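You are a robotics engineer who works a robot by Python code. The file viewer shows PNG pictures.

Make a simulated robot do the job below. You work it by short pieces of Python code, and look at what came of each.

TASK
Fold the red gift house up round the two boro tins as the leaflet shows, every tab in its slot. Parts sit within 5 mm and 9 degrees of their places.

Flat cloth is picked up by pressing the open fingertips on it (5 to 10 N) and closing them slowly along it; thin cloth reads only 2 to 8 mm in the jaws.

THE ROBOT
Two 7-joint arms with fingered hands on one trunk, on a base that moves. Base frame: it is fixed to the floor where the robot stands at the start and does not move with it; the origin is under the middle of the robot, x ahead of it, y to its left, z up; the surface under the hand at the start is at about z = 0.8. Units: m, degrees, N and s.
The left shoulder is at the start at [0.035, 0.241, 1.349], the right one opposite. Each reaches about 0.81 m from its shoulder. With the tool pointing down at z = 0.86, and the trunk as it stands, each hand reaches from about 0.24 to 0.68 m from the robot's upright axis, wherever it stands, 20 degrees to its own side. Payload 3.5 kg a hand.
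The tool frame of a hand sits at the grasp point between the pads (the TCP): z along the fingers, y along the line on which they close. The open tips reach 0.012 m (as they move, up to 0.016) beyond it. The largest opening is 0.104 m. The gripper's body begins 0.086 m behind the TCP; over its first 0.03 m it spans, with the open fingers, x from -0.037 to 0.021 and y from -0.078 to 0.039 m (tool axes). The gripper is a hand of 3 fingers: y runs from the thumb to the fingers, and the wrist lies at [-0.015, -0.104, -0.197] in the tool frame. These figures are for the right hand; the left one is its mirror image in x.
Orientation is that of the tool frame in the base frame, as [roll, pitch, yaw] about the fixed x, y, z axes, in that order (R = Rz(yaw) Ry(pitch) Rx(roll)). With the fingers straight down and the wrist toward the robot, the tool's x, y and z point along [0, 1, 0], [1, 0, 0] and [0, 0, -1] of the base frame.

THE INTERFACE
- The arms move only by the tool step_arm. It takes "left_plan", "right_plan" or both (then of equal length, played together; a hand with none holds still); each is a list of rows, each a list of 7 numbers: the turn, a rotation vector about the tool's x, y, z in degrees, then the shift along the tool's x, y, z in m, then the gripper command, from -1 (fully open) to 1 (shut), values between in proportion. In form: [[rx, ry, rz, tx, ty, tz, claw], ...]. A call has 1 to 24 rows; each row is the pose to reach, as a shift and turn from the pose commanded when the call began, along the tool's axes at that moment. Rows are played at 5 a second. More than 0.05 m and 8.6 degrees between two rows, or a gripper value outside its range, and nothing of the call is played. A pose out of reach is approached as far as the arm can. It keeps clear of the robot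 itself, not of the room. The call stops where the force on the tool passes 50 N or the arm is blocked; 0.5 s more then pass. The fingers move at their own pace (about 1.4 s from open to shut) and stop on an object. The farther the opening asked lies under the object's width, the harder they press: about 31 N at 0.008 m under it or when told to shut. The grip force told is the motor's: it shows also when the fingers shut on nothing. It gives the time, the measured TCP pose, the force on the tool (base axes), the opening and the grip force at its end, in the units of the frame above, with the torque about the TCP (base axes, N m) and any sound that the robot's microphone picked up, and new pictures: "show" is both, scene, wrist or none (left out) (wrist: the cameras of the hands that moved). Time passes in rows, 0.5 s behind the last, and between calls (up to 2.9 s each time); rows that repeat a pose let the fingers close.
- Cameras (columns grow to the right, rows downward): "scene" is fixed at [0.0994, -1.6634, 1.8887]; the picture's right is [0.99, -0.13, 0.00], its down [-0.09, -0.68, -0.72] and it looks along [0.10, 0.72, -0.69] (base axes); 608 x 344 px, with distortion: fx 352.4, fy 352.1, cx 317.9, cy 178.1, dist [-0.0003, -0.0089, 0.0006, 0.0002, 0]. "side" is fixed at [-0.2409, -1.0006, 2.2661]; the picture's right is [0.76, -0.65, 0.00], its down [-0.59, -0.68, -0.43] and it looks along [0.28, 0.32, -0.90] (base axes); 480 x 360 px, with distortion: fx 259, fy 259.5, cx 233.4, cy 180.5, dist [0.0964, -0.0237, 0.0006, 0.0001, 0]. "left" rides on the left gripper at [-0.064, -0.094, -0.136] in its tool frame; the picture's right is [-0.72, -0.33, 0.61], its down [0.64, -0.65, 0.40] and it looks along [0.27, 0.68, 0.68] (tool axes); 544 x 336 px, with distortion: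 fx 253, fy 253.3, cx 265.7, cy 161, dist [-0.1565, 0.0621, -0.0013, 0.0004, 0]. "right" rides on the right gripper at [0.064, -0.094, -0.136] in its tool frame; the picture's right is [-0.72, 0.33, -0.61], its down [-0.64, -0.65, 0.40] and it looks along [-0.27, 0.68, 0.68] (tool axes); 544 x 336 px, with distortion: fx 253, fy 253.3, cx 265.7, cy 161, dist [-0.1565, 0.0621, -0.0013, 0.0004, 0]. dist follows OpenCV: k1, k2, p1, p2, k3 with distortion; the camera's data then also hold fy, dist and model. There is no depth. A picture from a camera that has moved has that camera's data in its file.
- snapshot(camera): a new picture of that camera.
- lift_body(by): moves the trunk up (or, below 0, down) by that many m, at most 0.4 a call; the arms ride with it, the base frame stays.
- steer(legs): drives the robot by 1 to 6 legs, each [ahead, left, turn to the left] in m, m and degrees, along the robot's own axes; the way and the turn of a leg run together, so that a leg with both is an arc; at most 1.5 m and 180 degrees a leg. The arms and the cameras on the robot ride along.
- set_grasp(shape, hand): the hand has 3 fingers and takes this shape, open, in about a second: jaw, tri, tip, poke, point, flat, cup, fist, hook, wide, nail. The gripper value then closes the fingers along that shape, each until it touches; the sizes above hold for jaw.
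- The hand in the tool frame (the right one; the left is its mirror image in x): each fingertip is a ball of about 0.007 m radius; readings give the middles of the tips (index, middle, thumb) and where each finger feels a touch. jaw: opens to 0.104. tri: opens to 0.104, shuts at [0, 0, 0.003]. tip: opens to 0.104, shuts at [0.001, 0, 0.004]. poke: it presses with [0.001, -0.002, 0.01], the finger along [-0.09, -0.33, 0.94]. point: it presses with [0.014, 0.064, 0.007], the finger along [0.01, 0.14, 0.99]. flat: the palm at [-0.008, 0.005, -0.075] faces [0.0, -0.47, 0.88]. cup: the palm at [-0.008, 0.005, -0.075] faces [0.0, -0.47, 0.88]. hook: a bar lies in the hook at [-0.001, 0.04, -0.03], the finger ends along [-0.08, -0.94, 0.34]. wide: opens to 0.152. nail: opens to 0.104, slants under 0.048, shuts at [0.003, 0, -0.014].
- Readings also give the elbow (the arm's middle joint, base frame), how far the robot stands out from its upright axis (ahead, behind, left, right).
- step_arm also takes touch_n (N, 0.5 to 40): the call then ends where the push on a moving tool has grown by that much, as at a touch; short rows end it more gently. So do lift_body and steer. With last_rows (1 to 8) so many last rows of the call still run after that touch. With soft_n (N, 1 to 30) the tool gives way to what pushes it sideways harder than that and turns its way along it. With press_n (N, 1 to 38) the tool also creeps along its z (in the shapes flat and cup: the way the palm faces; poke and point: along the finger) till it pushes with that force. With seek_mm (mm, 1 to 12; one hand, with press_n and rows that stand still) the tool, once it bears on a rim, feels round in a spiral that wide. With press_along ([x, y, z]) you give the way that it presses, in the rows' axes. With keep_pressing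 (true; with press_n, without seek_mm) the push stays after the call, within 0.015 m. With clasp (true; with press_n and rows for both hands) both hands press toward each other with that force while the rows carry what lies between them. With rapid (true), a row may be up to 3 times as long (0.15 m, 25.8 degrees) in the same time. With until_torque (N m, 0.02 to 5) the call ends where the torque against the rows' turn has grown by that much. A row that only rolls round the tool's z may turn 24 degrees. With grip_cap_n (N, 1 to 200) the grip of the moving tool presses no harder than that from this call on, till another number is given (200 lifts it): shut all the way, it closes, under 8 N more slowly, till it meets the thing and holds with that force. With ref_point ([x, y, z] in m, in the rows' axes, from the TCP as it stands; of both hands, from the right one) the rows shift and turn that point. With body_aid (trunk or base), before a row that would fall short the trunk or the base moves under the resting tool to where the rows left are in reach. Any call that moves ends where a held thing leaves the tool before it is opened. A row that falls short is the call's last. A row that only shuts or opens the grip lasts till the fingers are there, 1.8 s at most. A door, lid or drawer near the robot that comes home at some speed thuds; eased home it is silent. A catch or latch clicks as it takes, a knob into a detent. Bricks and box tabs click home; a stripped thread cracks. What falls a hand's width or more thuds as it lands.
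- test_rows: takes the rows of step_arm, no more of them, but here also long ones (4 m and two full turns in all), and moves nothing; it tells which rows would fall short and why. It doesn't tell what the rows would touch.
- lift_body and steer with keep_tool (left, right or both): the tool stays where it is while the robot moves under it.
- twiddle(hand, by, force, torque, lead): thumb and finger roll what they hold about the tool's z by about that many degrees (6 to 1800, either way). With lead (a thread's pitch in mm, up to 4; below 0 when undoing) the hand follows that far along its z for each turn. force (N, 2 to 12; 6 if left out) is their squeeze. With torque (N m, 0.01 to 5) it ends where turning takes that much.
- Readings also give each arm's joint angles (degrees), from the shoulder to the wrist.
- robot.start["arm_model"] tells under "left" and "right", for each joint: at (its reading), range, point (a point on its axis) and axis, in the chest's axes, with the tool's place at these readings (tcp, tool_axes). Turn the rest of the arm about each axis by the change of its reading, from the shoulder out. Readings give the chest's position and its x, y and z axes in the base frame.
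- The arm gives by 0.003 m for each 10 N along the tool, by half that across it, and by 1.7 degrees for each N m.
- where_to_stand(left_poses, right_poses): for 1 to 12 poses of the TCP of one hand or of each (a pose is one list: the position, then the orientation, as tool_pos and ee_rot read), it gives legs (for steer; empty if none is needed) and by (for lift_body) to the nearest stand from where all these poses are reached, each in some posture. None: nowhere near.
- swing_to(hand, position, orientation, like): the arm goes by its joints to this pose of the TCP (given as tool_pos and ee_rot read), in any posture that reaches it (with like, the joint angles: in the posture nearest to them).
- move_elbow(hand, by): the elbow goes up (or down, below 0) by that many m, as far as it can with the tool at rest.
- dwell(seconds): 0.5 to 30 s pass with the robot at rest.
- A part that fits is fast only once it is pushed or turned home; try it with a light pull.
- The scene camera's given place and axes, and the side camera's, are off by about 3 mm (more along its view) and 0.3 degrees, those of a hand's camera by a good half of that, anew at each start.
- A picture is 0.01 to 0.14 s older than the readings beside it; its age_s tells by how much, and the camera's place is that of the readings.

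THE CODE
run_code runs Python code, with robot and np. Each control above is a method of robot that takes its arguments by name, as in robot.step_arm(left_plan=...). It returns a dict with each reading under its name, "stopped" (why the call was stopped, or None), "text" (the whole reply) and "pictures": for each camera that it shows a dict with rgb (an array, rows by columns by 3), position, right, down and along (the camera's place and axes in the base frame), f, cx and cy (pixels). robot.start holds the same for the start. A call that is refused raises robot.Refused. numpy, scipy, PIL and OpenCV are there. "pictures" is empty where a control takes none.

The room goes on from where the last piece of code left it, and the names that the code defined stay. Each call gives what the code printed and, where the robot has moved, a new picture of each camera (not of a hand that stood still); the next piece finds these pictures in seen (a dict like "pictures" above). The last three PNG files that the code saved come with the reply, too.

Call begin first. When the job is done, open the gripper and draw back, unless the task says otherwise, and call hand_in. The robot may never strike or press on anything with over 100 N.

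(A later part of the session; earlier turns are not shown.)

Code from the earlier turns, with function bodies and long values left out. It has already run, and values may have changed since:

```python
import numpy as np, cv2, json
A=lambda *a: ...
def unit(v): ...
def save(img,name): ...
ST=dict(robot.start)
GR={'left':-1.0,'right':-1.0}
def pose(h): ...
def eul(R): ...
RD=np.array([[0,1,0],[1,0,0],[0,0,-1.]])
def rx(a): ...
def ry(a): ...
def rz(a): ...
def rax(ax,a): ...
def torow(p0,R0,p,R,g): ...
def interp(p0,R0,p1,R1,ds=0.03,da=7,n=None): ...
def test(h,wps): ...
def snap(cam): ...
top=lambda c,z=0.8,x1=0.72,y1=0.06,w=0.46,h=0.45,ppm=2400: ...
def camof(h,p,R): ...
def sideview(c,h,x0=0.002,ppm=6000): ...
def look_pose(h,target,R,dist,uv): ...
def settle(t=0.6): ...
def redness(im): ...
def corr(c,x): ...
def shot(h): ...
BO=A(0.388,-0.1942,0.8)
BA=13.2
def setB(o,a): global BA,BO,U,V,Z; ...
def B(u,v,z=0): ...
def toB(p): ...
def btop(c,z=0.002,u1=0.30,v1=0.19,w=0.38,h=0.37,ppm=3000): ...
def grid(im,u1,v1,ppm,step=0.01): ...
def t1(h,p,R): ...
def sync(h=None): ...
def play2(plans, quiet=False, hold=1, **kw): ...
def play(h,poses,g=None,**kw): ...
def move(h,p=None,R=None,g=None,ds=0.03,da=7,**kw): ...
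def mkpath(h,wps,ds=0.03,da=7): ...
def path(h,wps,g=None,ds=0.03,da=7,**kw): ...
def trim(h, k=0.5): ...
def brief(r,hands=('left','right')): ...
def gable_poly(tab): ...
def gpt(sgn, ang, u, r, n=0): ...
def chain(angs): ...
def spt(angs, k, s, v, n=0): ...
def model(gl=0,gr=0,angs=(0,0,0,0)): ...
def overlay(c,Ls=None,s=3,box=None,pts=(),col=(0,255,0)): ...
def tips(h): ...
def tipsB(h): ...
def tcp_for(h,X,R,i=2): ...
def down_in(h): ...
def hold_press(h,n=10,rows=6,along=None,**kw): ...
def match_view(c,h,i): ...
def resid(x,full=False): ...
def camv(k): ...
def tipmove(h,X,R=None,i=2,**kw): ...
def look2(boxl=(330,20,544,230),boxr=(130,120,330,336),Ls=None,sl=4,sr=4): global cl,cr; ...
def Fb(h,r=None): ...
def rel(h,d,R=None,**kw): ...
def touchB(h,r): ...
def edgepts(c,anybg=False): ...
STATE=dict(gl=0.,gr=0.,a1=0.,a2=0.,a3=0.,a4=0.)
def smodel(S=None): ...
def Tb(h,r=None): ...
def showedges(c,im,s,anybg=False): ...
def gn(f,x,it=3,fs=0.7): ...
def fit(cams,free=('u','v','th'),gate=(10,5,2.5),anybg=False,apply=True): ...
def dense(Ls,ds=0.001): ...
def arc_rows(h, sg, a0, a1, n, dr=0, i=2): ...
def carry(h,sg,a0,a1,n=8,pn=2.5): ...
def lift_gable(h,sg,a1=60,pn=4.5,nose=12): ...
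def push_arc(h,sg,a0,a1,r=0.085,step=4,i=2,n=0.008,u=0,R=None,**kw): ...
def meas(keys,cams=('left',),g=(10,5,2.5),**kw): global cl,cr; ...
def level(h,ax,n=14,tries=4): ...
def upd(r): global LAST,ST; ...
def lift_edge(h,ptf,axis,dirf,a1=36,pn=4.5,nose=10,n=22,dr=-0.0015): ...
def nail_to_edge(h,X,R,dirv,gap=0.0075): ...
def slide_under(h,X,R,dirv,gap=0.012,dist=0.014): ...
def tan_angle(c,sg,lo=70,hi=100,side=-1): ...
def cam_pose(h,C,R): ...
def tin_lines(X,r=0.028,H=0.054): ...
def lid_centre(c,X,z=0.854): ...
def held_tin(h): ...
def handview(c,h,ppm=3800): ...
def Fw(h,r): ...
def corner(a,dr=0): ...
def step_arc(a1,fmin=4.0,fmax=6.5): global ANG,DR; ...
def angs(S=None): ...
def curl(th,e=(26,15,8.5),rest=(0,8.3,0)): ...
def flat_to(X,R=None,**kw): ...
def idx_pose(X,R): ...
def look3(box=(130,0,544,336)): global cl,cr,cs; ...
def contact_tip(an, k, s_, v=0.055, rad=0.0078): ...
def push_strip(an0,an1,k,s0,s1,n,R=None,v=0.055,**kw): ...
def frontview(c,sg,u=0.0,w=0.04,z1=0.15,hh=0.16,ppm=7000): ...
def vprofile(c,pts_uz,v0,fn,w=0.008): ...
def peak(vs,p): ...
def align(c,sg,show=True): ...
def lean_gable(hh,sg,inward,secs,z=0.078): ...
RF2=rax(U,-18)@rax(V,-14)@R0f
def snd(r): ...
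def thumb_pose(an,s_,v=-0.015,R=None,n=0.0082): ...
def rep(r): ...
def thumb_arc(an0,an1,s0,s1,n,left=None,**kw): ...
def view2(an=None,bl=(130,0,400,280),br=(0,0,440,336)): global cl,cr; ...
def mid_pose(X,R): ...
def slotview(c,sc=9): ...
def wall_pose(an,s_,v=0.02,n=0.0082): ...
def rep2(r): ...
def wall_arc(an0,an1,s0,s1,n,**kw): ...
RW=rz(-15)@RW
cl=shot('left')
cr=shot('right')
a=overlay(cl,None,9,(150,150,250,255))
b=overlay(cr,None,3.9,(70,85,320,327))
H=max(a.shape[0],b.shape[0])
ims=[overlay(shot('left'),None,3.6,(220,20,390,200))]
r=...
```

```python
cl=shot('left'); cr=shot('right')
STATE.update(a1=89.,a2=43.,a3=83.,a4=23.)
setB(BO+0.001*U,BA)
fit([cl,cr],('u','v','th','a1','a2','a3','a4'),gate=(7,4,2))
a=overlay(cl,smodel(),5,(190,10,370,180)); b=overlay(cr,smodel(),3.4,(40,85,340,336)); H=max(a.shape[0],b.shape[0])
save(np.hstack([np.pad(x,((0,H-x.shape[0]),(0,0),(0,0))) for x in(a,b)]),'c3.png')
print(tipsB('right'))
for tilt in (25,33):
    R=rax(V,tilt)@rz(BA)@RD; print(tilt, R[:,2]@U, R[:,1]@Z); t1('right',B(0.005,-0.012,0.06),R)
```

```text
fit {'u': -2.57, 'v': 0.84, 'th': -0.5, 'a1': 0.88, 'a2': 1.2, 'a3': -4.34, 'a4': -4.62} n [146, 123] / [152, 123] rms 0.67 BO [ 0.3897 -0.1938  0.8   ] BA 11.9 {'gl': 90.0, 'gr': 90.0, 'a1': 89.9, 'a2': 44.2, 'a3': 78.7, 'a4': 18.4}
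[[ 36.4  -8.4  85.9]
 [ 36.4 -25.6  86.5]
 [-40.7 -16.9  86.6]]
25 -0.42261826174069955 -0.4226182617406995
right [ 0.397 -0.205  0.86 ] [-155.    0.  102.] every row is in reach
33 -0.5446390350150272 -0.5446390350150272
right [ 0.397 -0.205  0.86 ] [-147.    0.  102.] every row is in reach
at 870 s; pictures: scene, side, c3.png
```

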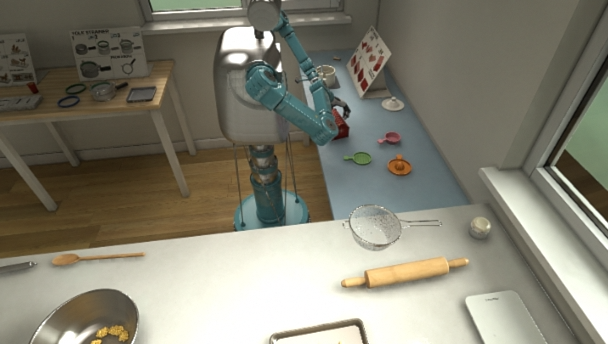

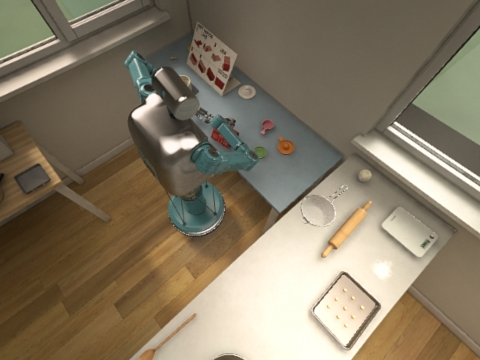

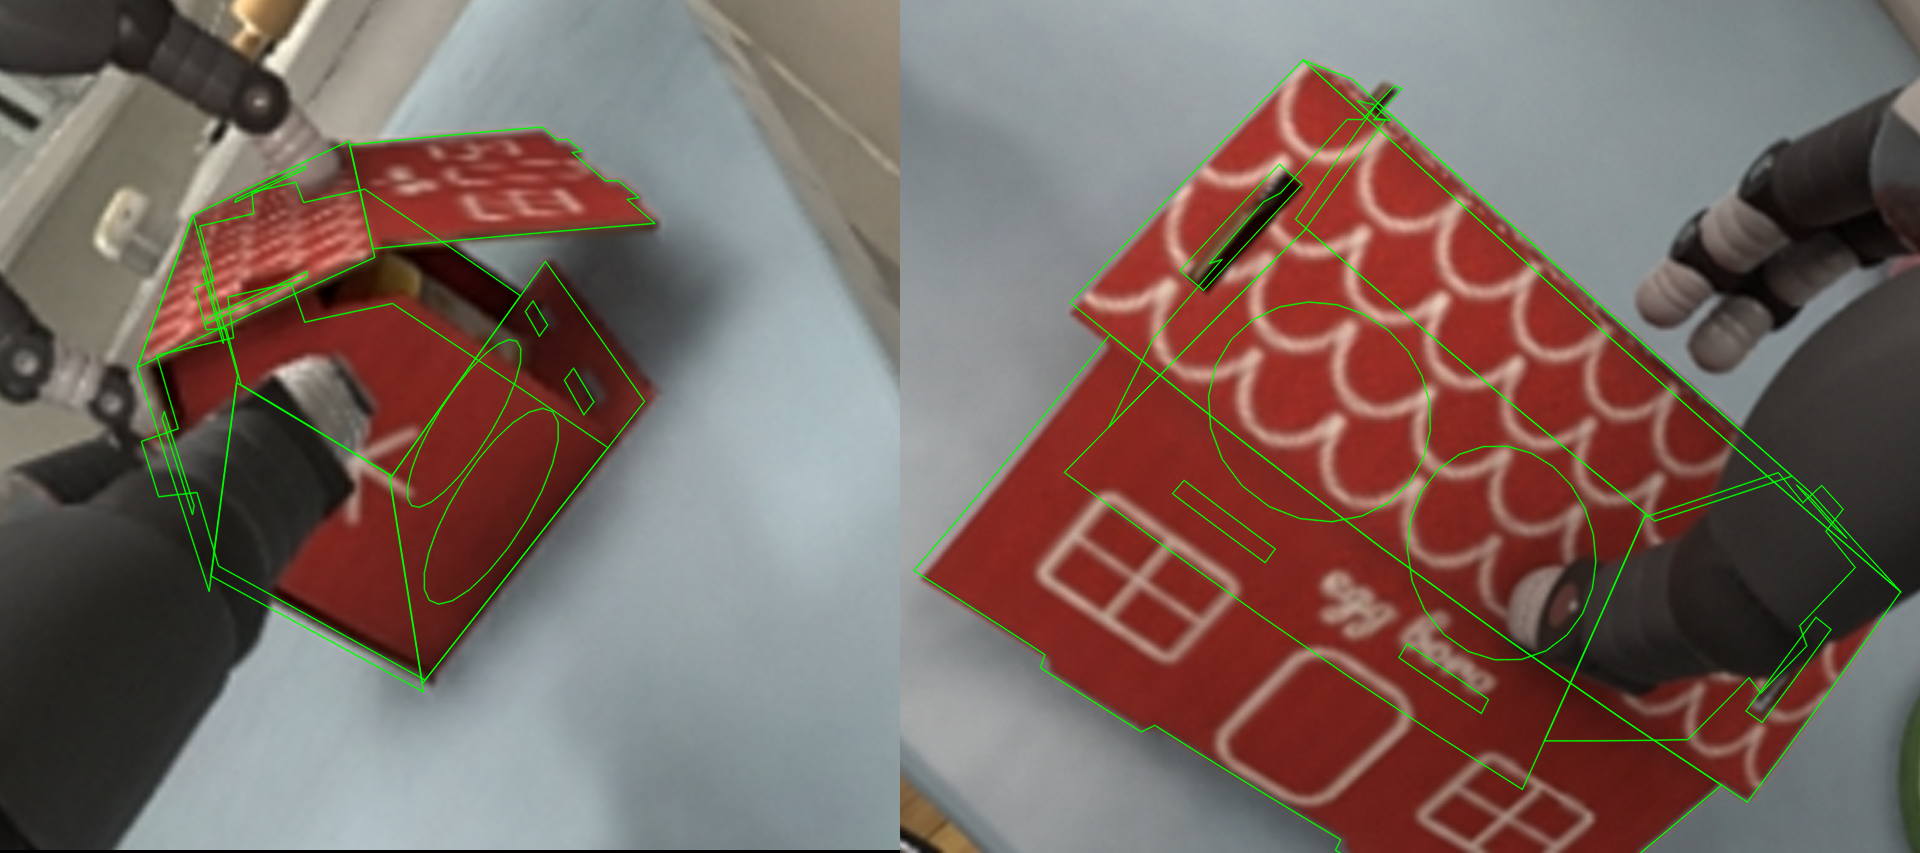

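```python
setB(BO-0.0015*U,BA)
RW=rax(np.cross(Z,unit(0.53*U-0.85*V)),8)@rz(25)@RF2; RW=rz(-15)@RW
def wall_pose(an,s_,v=-0.012,n=0.0082): return mid_pose(spt(an,3,s_,v,n),RW)
an0=[88.5,44,80,18.5]
r=path('left',[mid_pose(B(-0.04,0.13,0.09),RF2),mid_pose(B(-0.10,0.11,0.06),RW),wall_pose(an0,0.047,n=0.025),wall_pose(an0,0.047,n=0.012)],ds=0.015,quiet=True,hold=3); rep2(r)
r=wall_arc(an0,[89,43,88,21],0.047,0.047,8)
view2([89,43,88,20],bl=(100,30,300,260),br=(0,60,440,336)); import shutil; shutil.copy('a.png','c4.png')
```

```text
None 
 L mid [-80.6 -12.8  43.3] F [-0.1 -0.1 -0. ] [] 
 R [[37.8, -8.3, 85.8], [-37.0, -16.9, 86.3]] F [-0.1 -0.4  0.5] [None, None, [-33.1, -17.3, 80.7]]
None 
 L mid [-69.2 -13.4  30.4] F [-0.1  0.2  0.3] [None, [-63.7, -13.8, 28.3], None] 
 R [[37.8, -8.4, 85.7], [-37.0, -17.0, 86.2]] F [ 0.1 -0.2 -0.1] []
at 878 s; pictures: scene, left, side, a.png, c4.png
```

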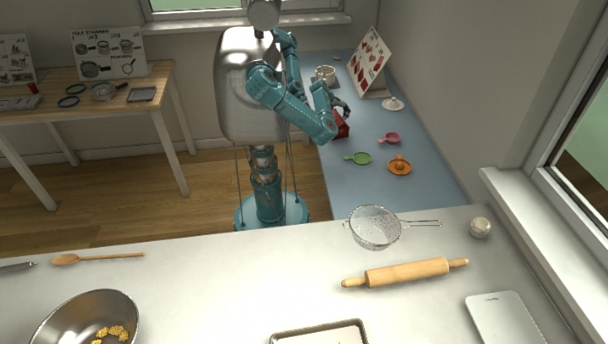

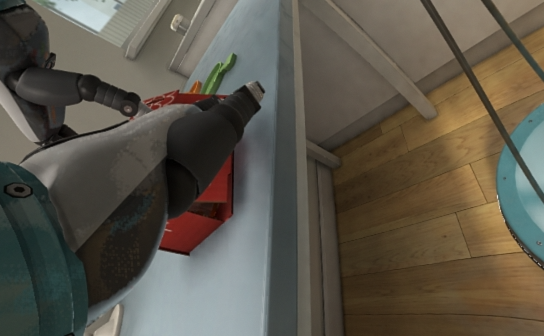

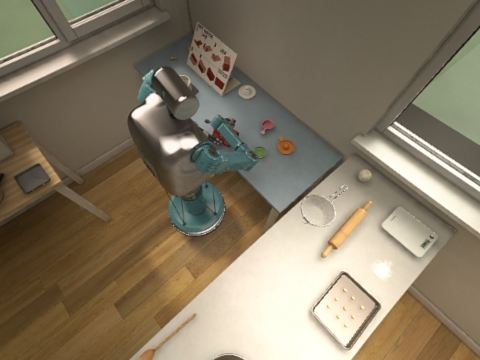

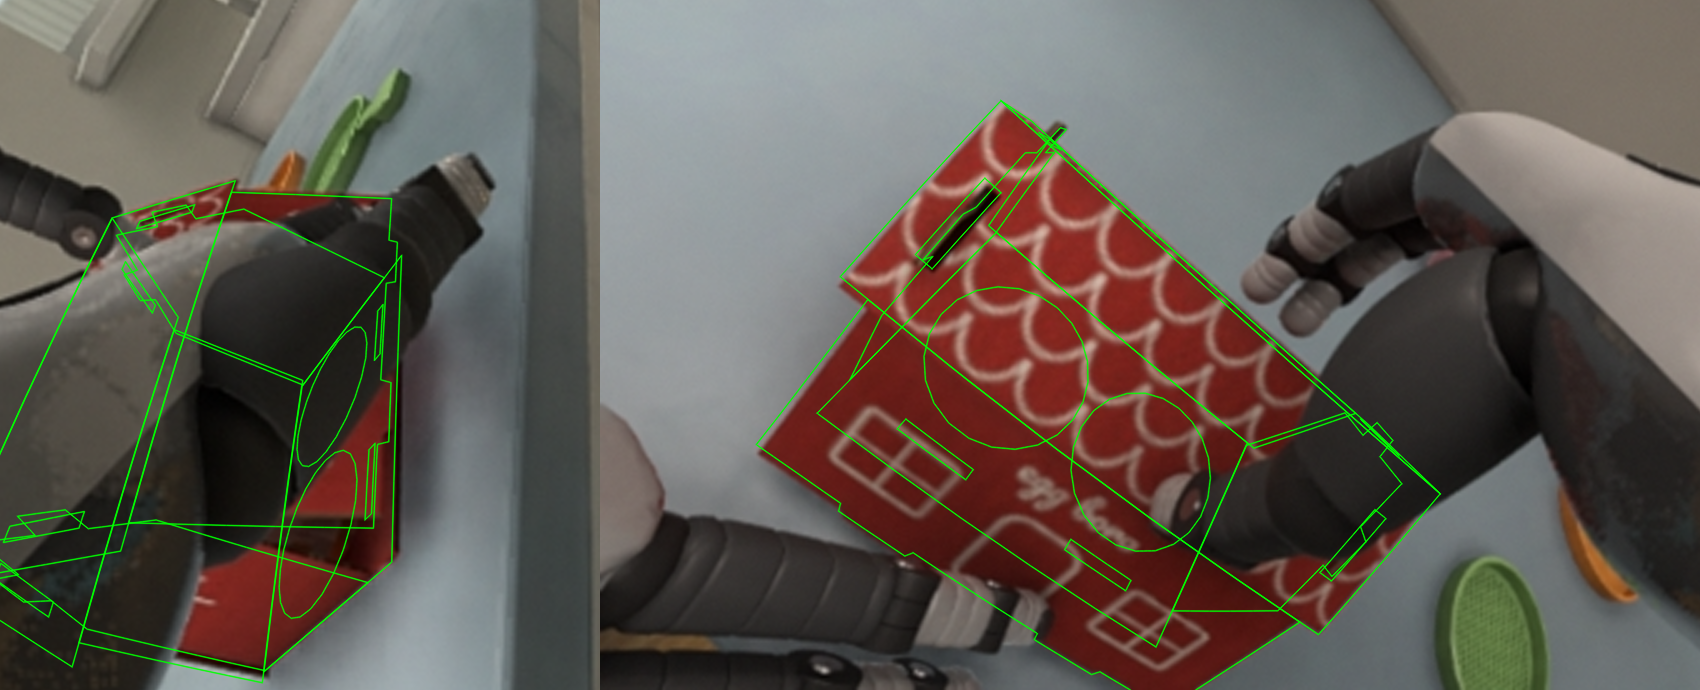

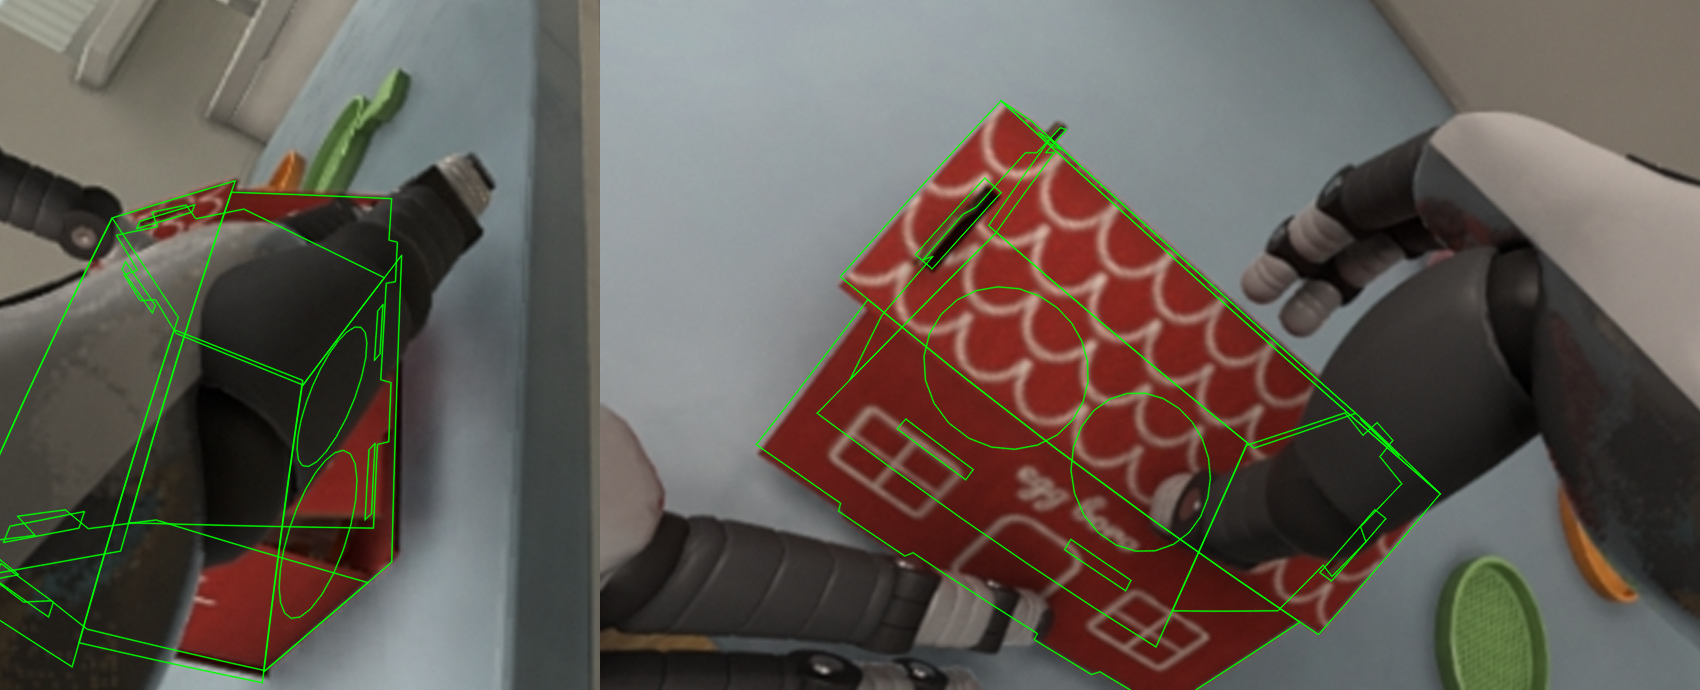

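```python
h='right'
r=rel(h,(0,0,0.006),g=-1,ds=0.003,quiet=True,hold=6); print(tipsB(h), r['right_fingertips'])
FT=A(r['right_fingertips']); FM=(FT[0]+FT[1])/2
RB=rax(V,24)@rz(BA)@RD
def fing_pose(X,R): return (A(X)-R@FM,R)
r=path(h,[fing_pose(B(0.060,-0.014,0.07),rax(V,10)@rz(BA)@RD),fing_pose(B(0.058,-0.014,0.036),RB)],ds=0.008,da=3,quiet=True,hold=3); rep2(r); print(tipsB(h))
r=move(h,*fing_pose(B(0.0495,-0.014,0.035),RB),ds=0.0015,quiet=True,hold=3); rep2(r); print(tipsB(h))
view2([89,43,88,20],bl=(0,30,300,260),br=(0,60,440,336)); shutil.move('a.png','c5.png')
```

```text
[[ 59.2  -8.2  93. ]
 [ 61.5 -24.5  92.3]
 [-57.  -17.2  93.2]] [[0.0055, 0.0578, 0.0031], [-0.0109, 0.0595, 0.0038], [0.0006, -0.0587, 0.0021]]
None 
 L mid [-69.2 -13.5  30.4] F [-0.1  0.   0.2] [None, [-64.4, -14.0, 27.8], None] 
 R [[58.8, -6.5, 39.5], [-47.5, -11.5, 87.1]] F [-0.   0.1 -0.2] []
[[ 58.8  -6.5  39.5]
 [ 60.1 -22.9  38.2]
 [-47.5 -11.5  87.1]]
None 
 L mid [-69.3 -13.9  32.9] F [-0.3  0.   0.2] [] 
 R [[51.8, -8.2, 37.9], [-54.7, -13.2, 85.3]] F [-0.2 -0.   0. ] []
[[ 51.8  -8.2  37.9]
 [ 53.1 -24.6  36.6]
 [-54.7 -13.2  85.3]]
at 884 s; pictures: scene, right, side, c5.png
```

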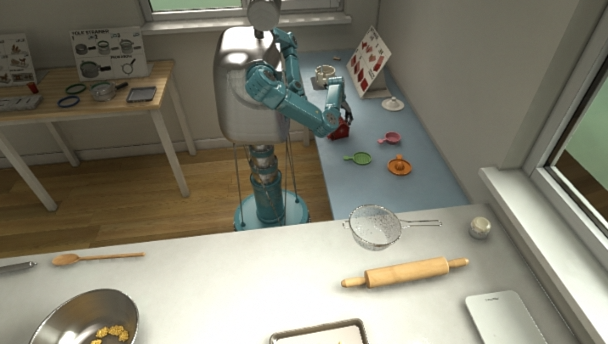

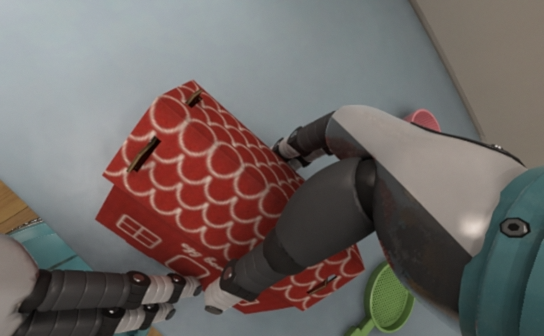

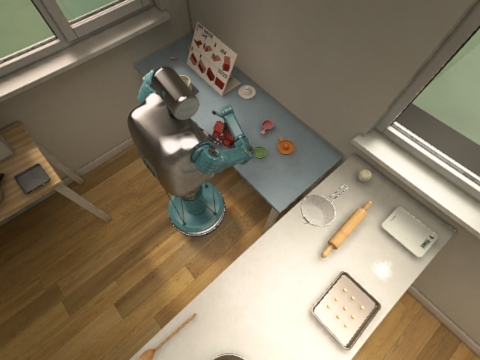

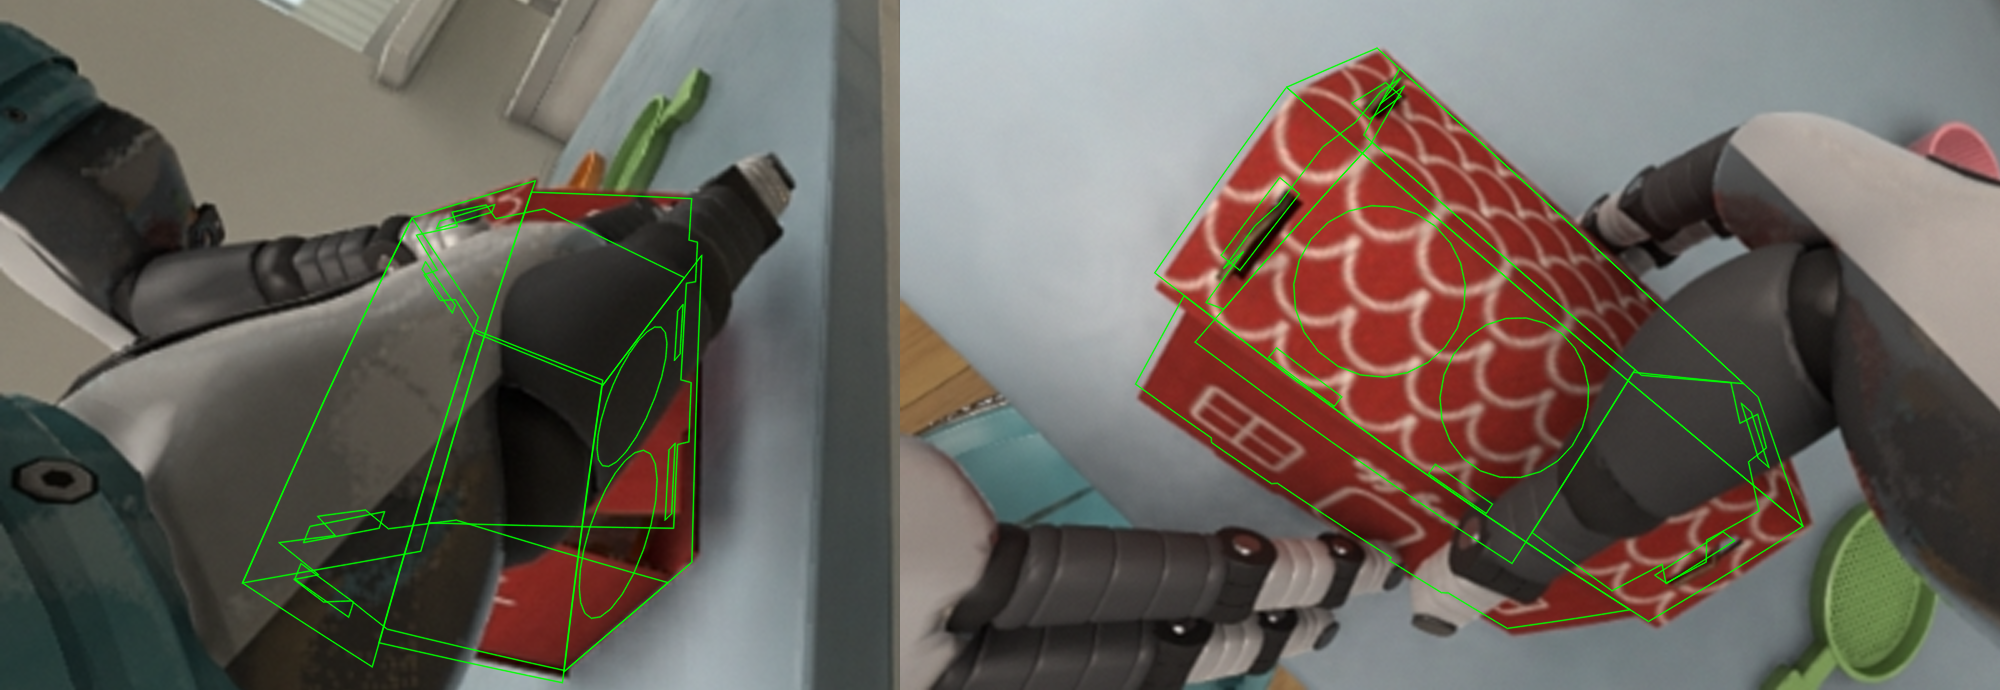

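```python
r=rel('right',(-0.0035,0,-0.002),ds=0.001,quiet=True,hold=3); rep2(r)
an1=[89,43,88,20]
r=move('left',*wall_pose(an1,0.053,n=0.009),ds=0.002,quiet=True,hold=2); rep2(r)
ims=[overlay(shot('left'),None,7,(160,140,250,265))]
r=wall_arc(an1,[90,42,92.5,29],0.053,0.050,8); ims.append(overlay(shot('left'),None,7,(160,140,250,265)))
r=wall_arc([90,42,92.5,29],[90,42,92.5,36],0.050,0.048,6); ims.append(overlay(shot('left'),None,7,(160,140,250,265)))
save(np.hstack(ims),'c6.png')
```

```text
None 
 L mid [-69.5 -14.1  30.3] F [-0.1 -0.2  0.3] [None, [-63.3, -13.5, 28.3], None] 
 R [[48.3, -5.0, 36.0], [-58.2, -10.0, 83.4]] F [0.1 0.1 0. ] []
None 
 L mid [-72.5 -13.   26.1] F [-0.4 -0.2  0.1] [None, [-67.1, -12.5, 21.1], None] 
 R [[48.3, -4.9, 36.1], [-58.2, -9.9, 83.5]] F [-0.  -0.3  0.2] []
None 
 L mid [-58.4 -13.8  18.8] F [-1.   0.1  0.5] [None, [-52.2, -14.2, 16.9], None] 
 R [[49.0, -4.0, 36.5], [-58.1, -10.0, 83.5]] F [0.5 0.2 0.1] []
None 
 L mid [-52.3 -12.6  17.9] F [-1.2 -0.4  0.2] [None, [-46.7, -13.0, 16.7], None] 
 R [[49.1, -4.1, 36.4], [-58.0, -10.0, 83.4]] F [ 0.9 -0.2 -0.3] [[43.2, -5.8, 36.1], [43.9, -20.9, 34.6], None]
at 892 s; pictures: scene, right, left, side, c6.png
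```

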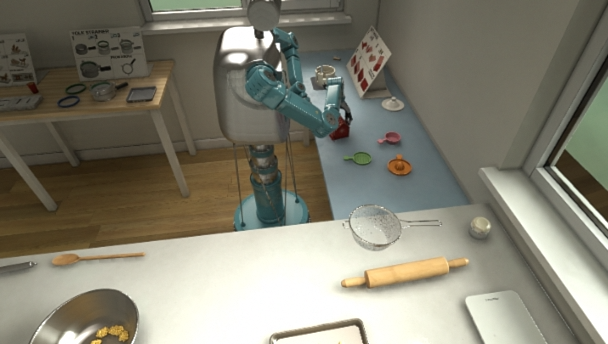

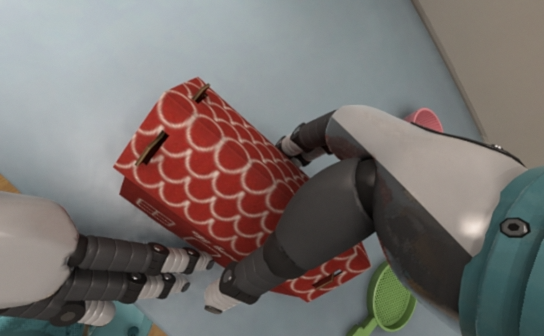

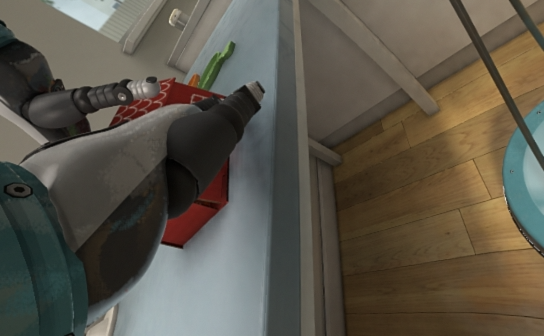

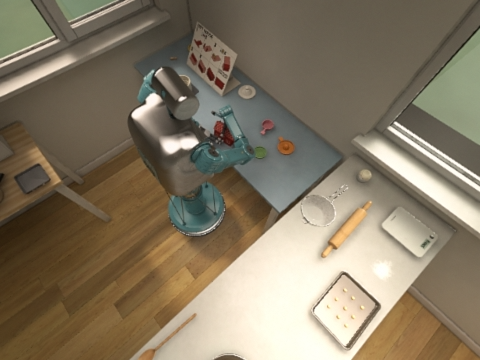

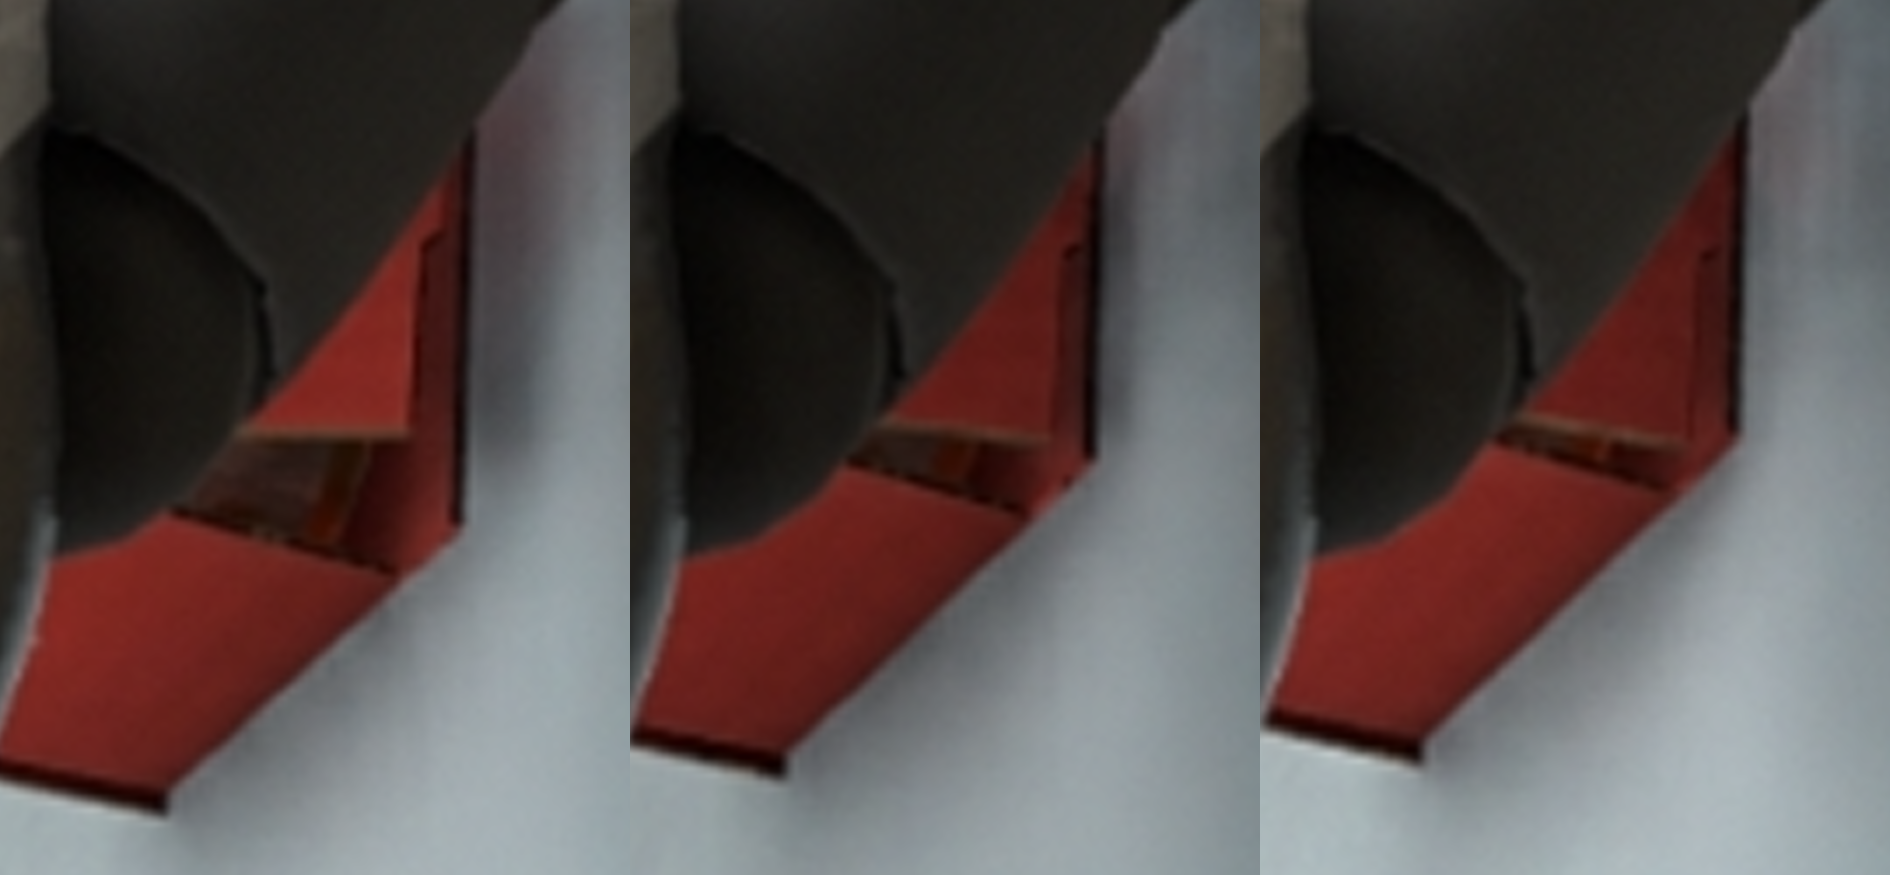

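```python
ims=[]
for i in range(5):
    r=rel('left',(0.002,0,0.0),ds=0.001,quiet=True,hold=3); rep2(r)
    if i in (1,3): ims.append(overlay(shot('left'),None,7,(160,140,250,265)))
    if np.linalg.norm(Fb('left',r))>3.5: break
ims.append(overlay(shot('left'),None,7,(160,140,250,265)))
save(np.hstack(ims),'c7.png')
```

```text
None 
 L mid [-51.5 -13.6  17.2] F [-2.3 -0.5 -0.8] [None, [-46.2, -14.6, 17.8], None] 
 R [[38.4, -5.6, 37.8], [-58.3, -10.6, 83.8]] F [2.2 0.3 0. ] [[33.0, -5.7, 38.6], None, None]
None 
 L mid [-48.6 -12.7  17.9] F [-2.2 -0.6 -0.5] [None, [-42.9, -17.4, 18.7], None] 
 R [[41.9, -4.8, 37.3], [-58.1, -10.6, 82.6]] F [ 2.3  0.3 -0. ] [[35.7, -4.8, 35.7], None, None]
None 
 L mid [-49.9 -14.5  17. ] F [-3.1 -0.3  0. ] [None, [-44.1, -17.0, 17.4], None] 
 R [[40.2, -6.6, 37.6], [-58.1, -10.9, 83.7]] F [ 3.2  0.1 -0.3] [[35.8, -6.1, 37.5], None, None]
None 
 L mid [-47.5 -12.9  17.4] F [-4.1 -0.7  0.5] [None, [-42.1, -15.3, 18.4], None] 
 R [[42.0, -4.8, 37.5], [-58.0, -10.8, 83.8]] F [ 3.7  0.5 -0.1] [[36.1, -4.8, 38.3], None, None]
at 898 s; pictures: scene, right, left, side, c7.png
```

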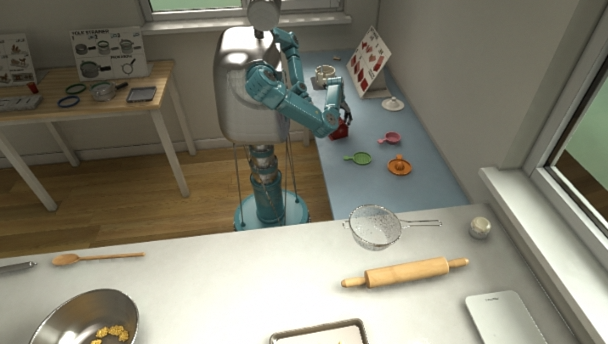

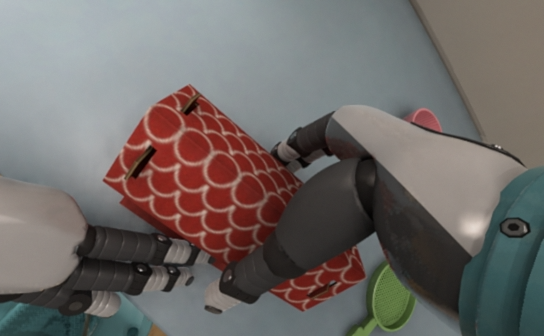

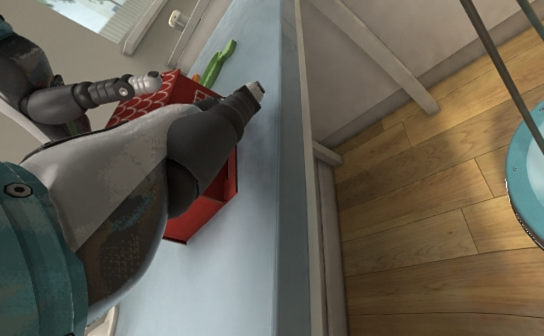

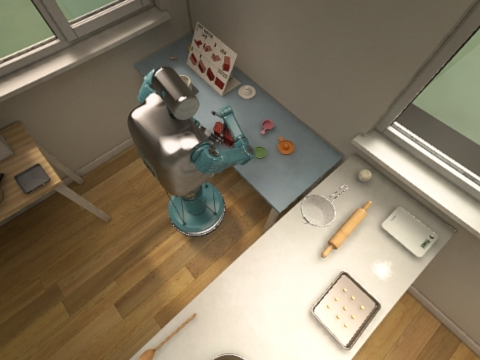

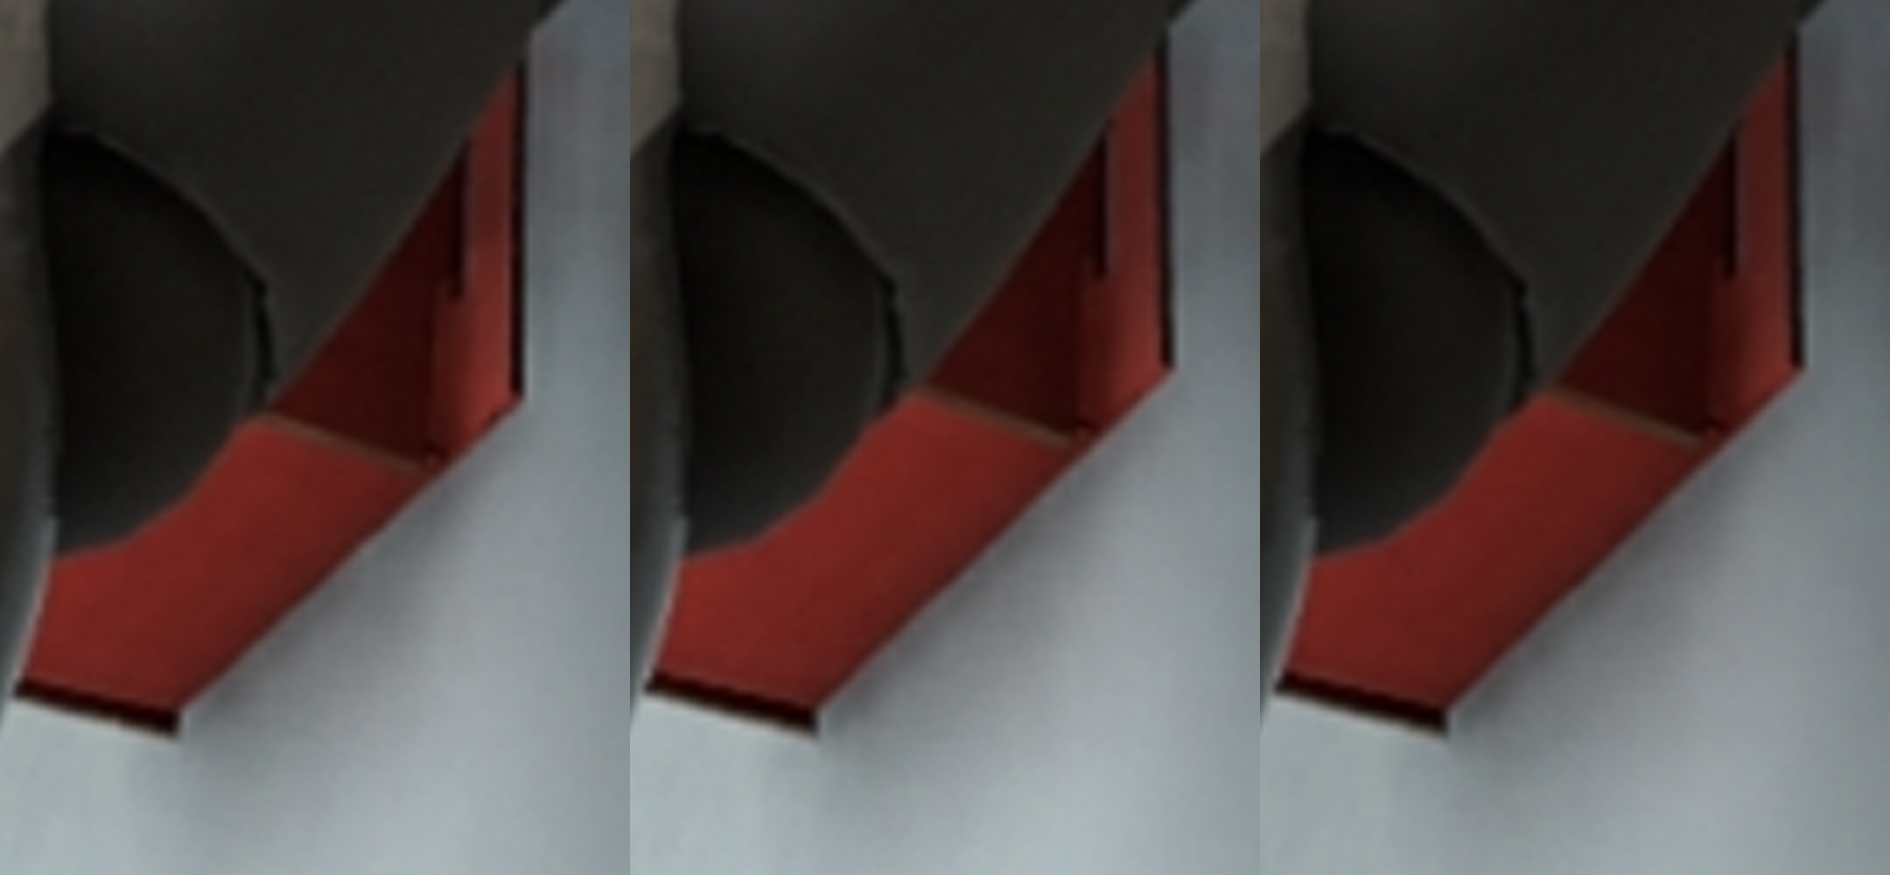

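```python
print(ST['right_fingertips'],ST['right_gripper_width'],ST['right_grip_force'],GR, tipsB('right'))
cl=shot('left'); cr=shot('right')
STATE.update(a1=90.,a2=42.,a3=92.,a4=46.)
setB(BO-0.004*U,BA+2)
fit([cl,cr],('u','v','th'),gate=(8,4,2))
a=overlay(cl,smodel(),4.6,(90,55,270,255)); b=overlay(cr,smodel(),3.6,(90,70,380,325)); H=max(a.shape[0],b.shape[0])
save(np.hstack([np.pad(x,((0,H-x.shape[0]),(0,0),(0,0))) for x in(a,b)]),'c8.png'); print(tipsB('right'),tipsB('left'))
```

```text
[[0.0064, 0.0514, 0.0049], [-0.0109, 0.0595, 0.0038], [0.0006, -0.0587, 0.0021]] 0.1012 0.0 {'left': -1, 'right': -1} [[ 42.   -4.8  37.5]
 [ 49.8 -22.1  35.2]
 [-58.  -10.8  83.8]]
fit {'u': -1.82, 'v': -2.13, 'th': -2.28} n [73, 77] / [84, 117] rms 0.93 BO [ 0.3831 -0.1975  0.8   ] BA 11.62 {'gl': 90.0, 'gr': 90.0, 'a1': 90.0, 'a2': 42.0, 'a3': 92.0, 'a4': 46.0}
[[ 47.7  -2.4  37.5]
 [ 55.7 -19.7  35.2]
 [-52.2  -8.9  83.8]] [[ -66.1   -5.5   16.7]
 [ -41.7  -10.9   17.4]
 [-105.9   28.2   24.1]]
at 898 s; pictures: c8.png
```

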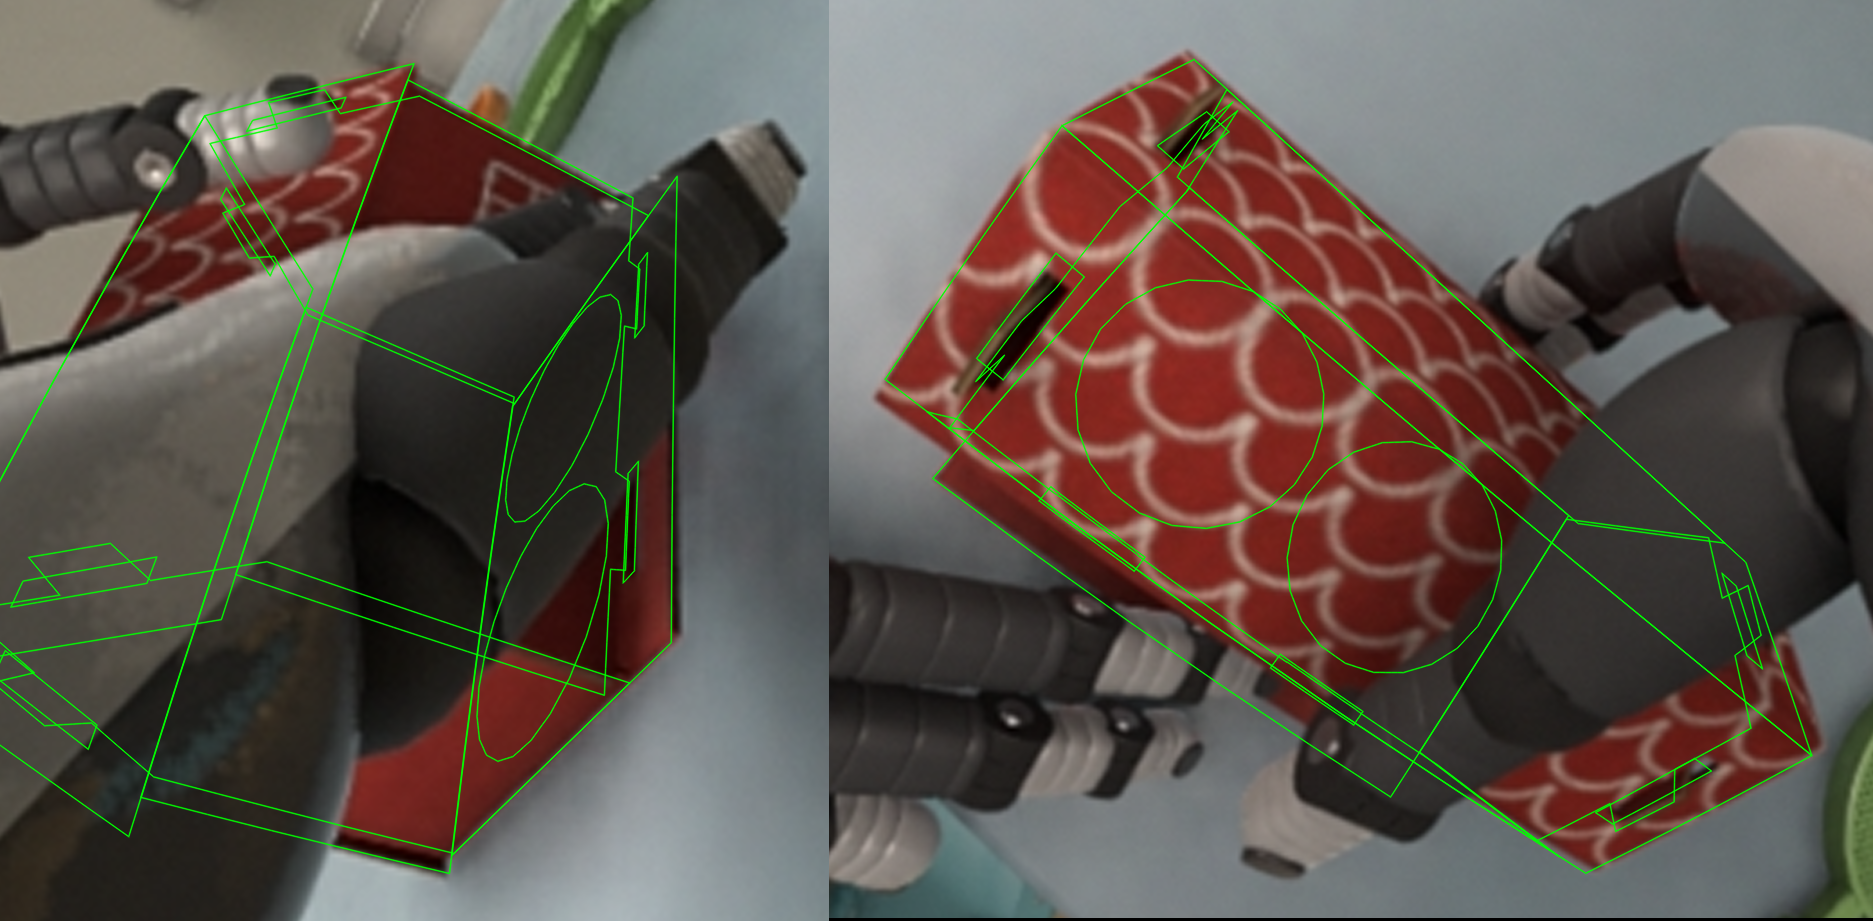

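```python
ims=[]
for i in range(3):
    r=rel('left',(-0.0003,0,-0.0017),ds=0.0009,quiet=True,hold=3); rep2(r)
    ims.append(overlay(shot('left'),None,7,(160,140,250,265)))
save(np.hstack(ims),'c9.png')
```

```text
None 
 L mid [-42.4 -12.1  18.2] F [-3.9 -0.4  0.1] [None, [-35.0, -14.8, 19.2], None] 
 R [[46.6, -2.7, 38.2], [-52.0, -8.8, 83.8]] F [ 3.6  0.7 -0.1] [[42.5, -2.9, 37.4], None, None]
None 
 L mid [-40.7 -11.6  16.3] F [-3.6 -0.9  1.7] [None, [-35.0, -14.2, 16.6], None] 
 R [[47.0, -3.6, 38.0], [-51.7, -9.6, 83.5]] F [4.2 0.9 0.2] [[41.6, -3.7, 38.1], None, None]
None 
 L mid [-41.1 -11.5  14.7] F [-3.6 -0.5  1.3] [None, [-36.4, -13.0, 14.1], None] 
 R [[47.2, -1.9, 37.2], [-52.6, -8.4, 82.2]] F [ 3.2  0.8 -0.3] [[42.6, -3.0, 37.1], None, None]
at 902 s; pictures: scene, left, side, c9.png
```

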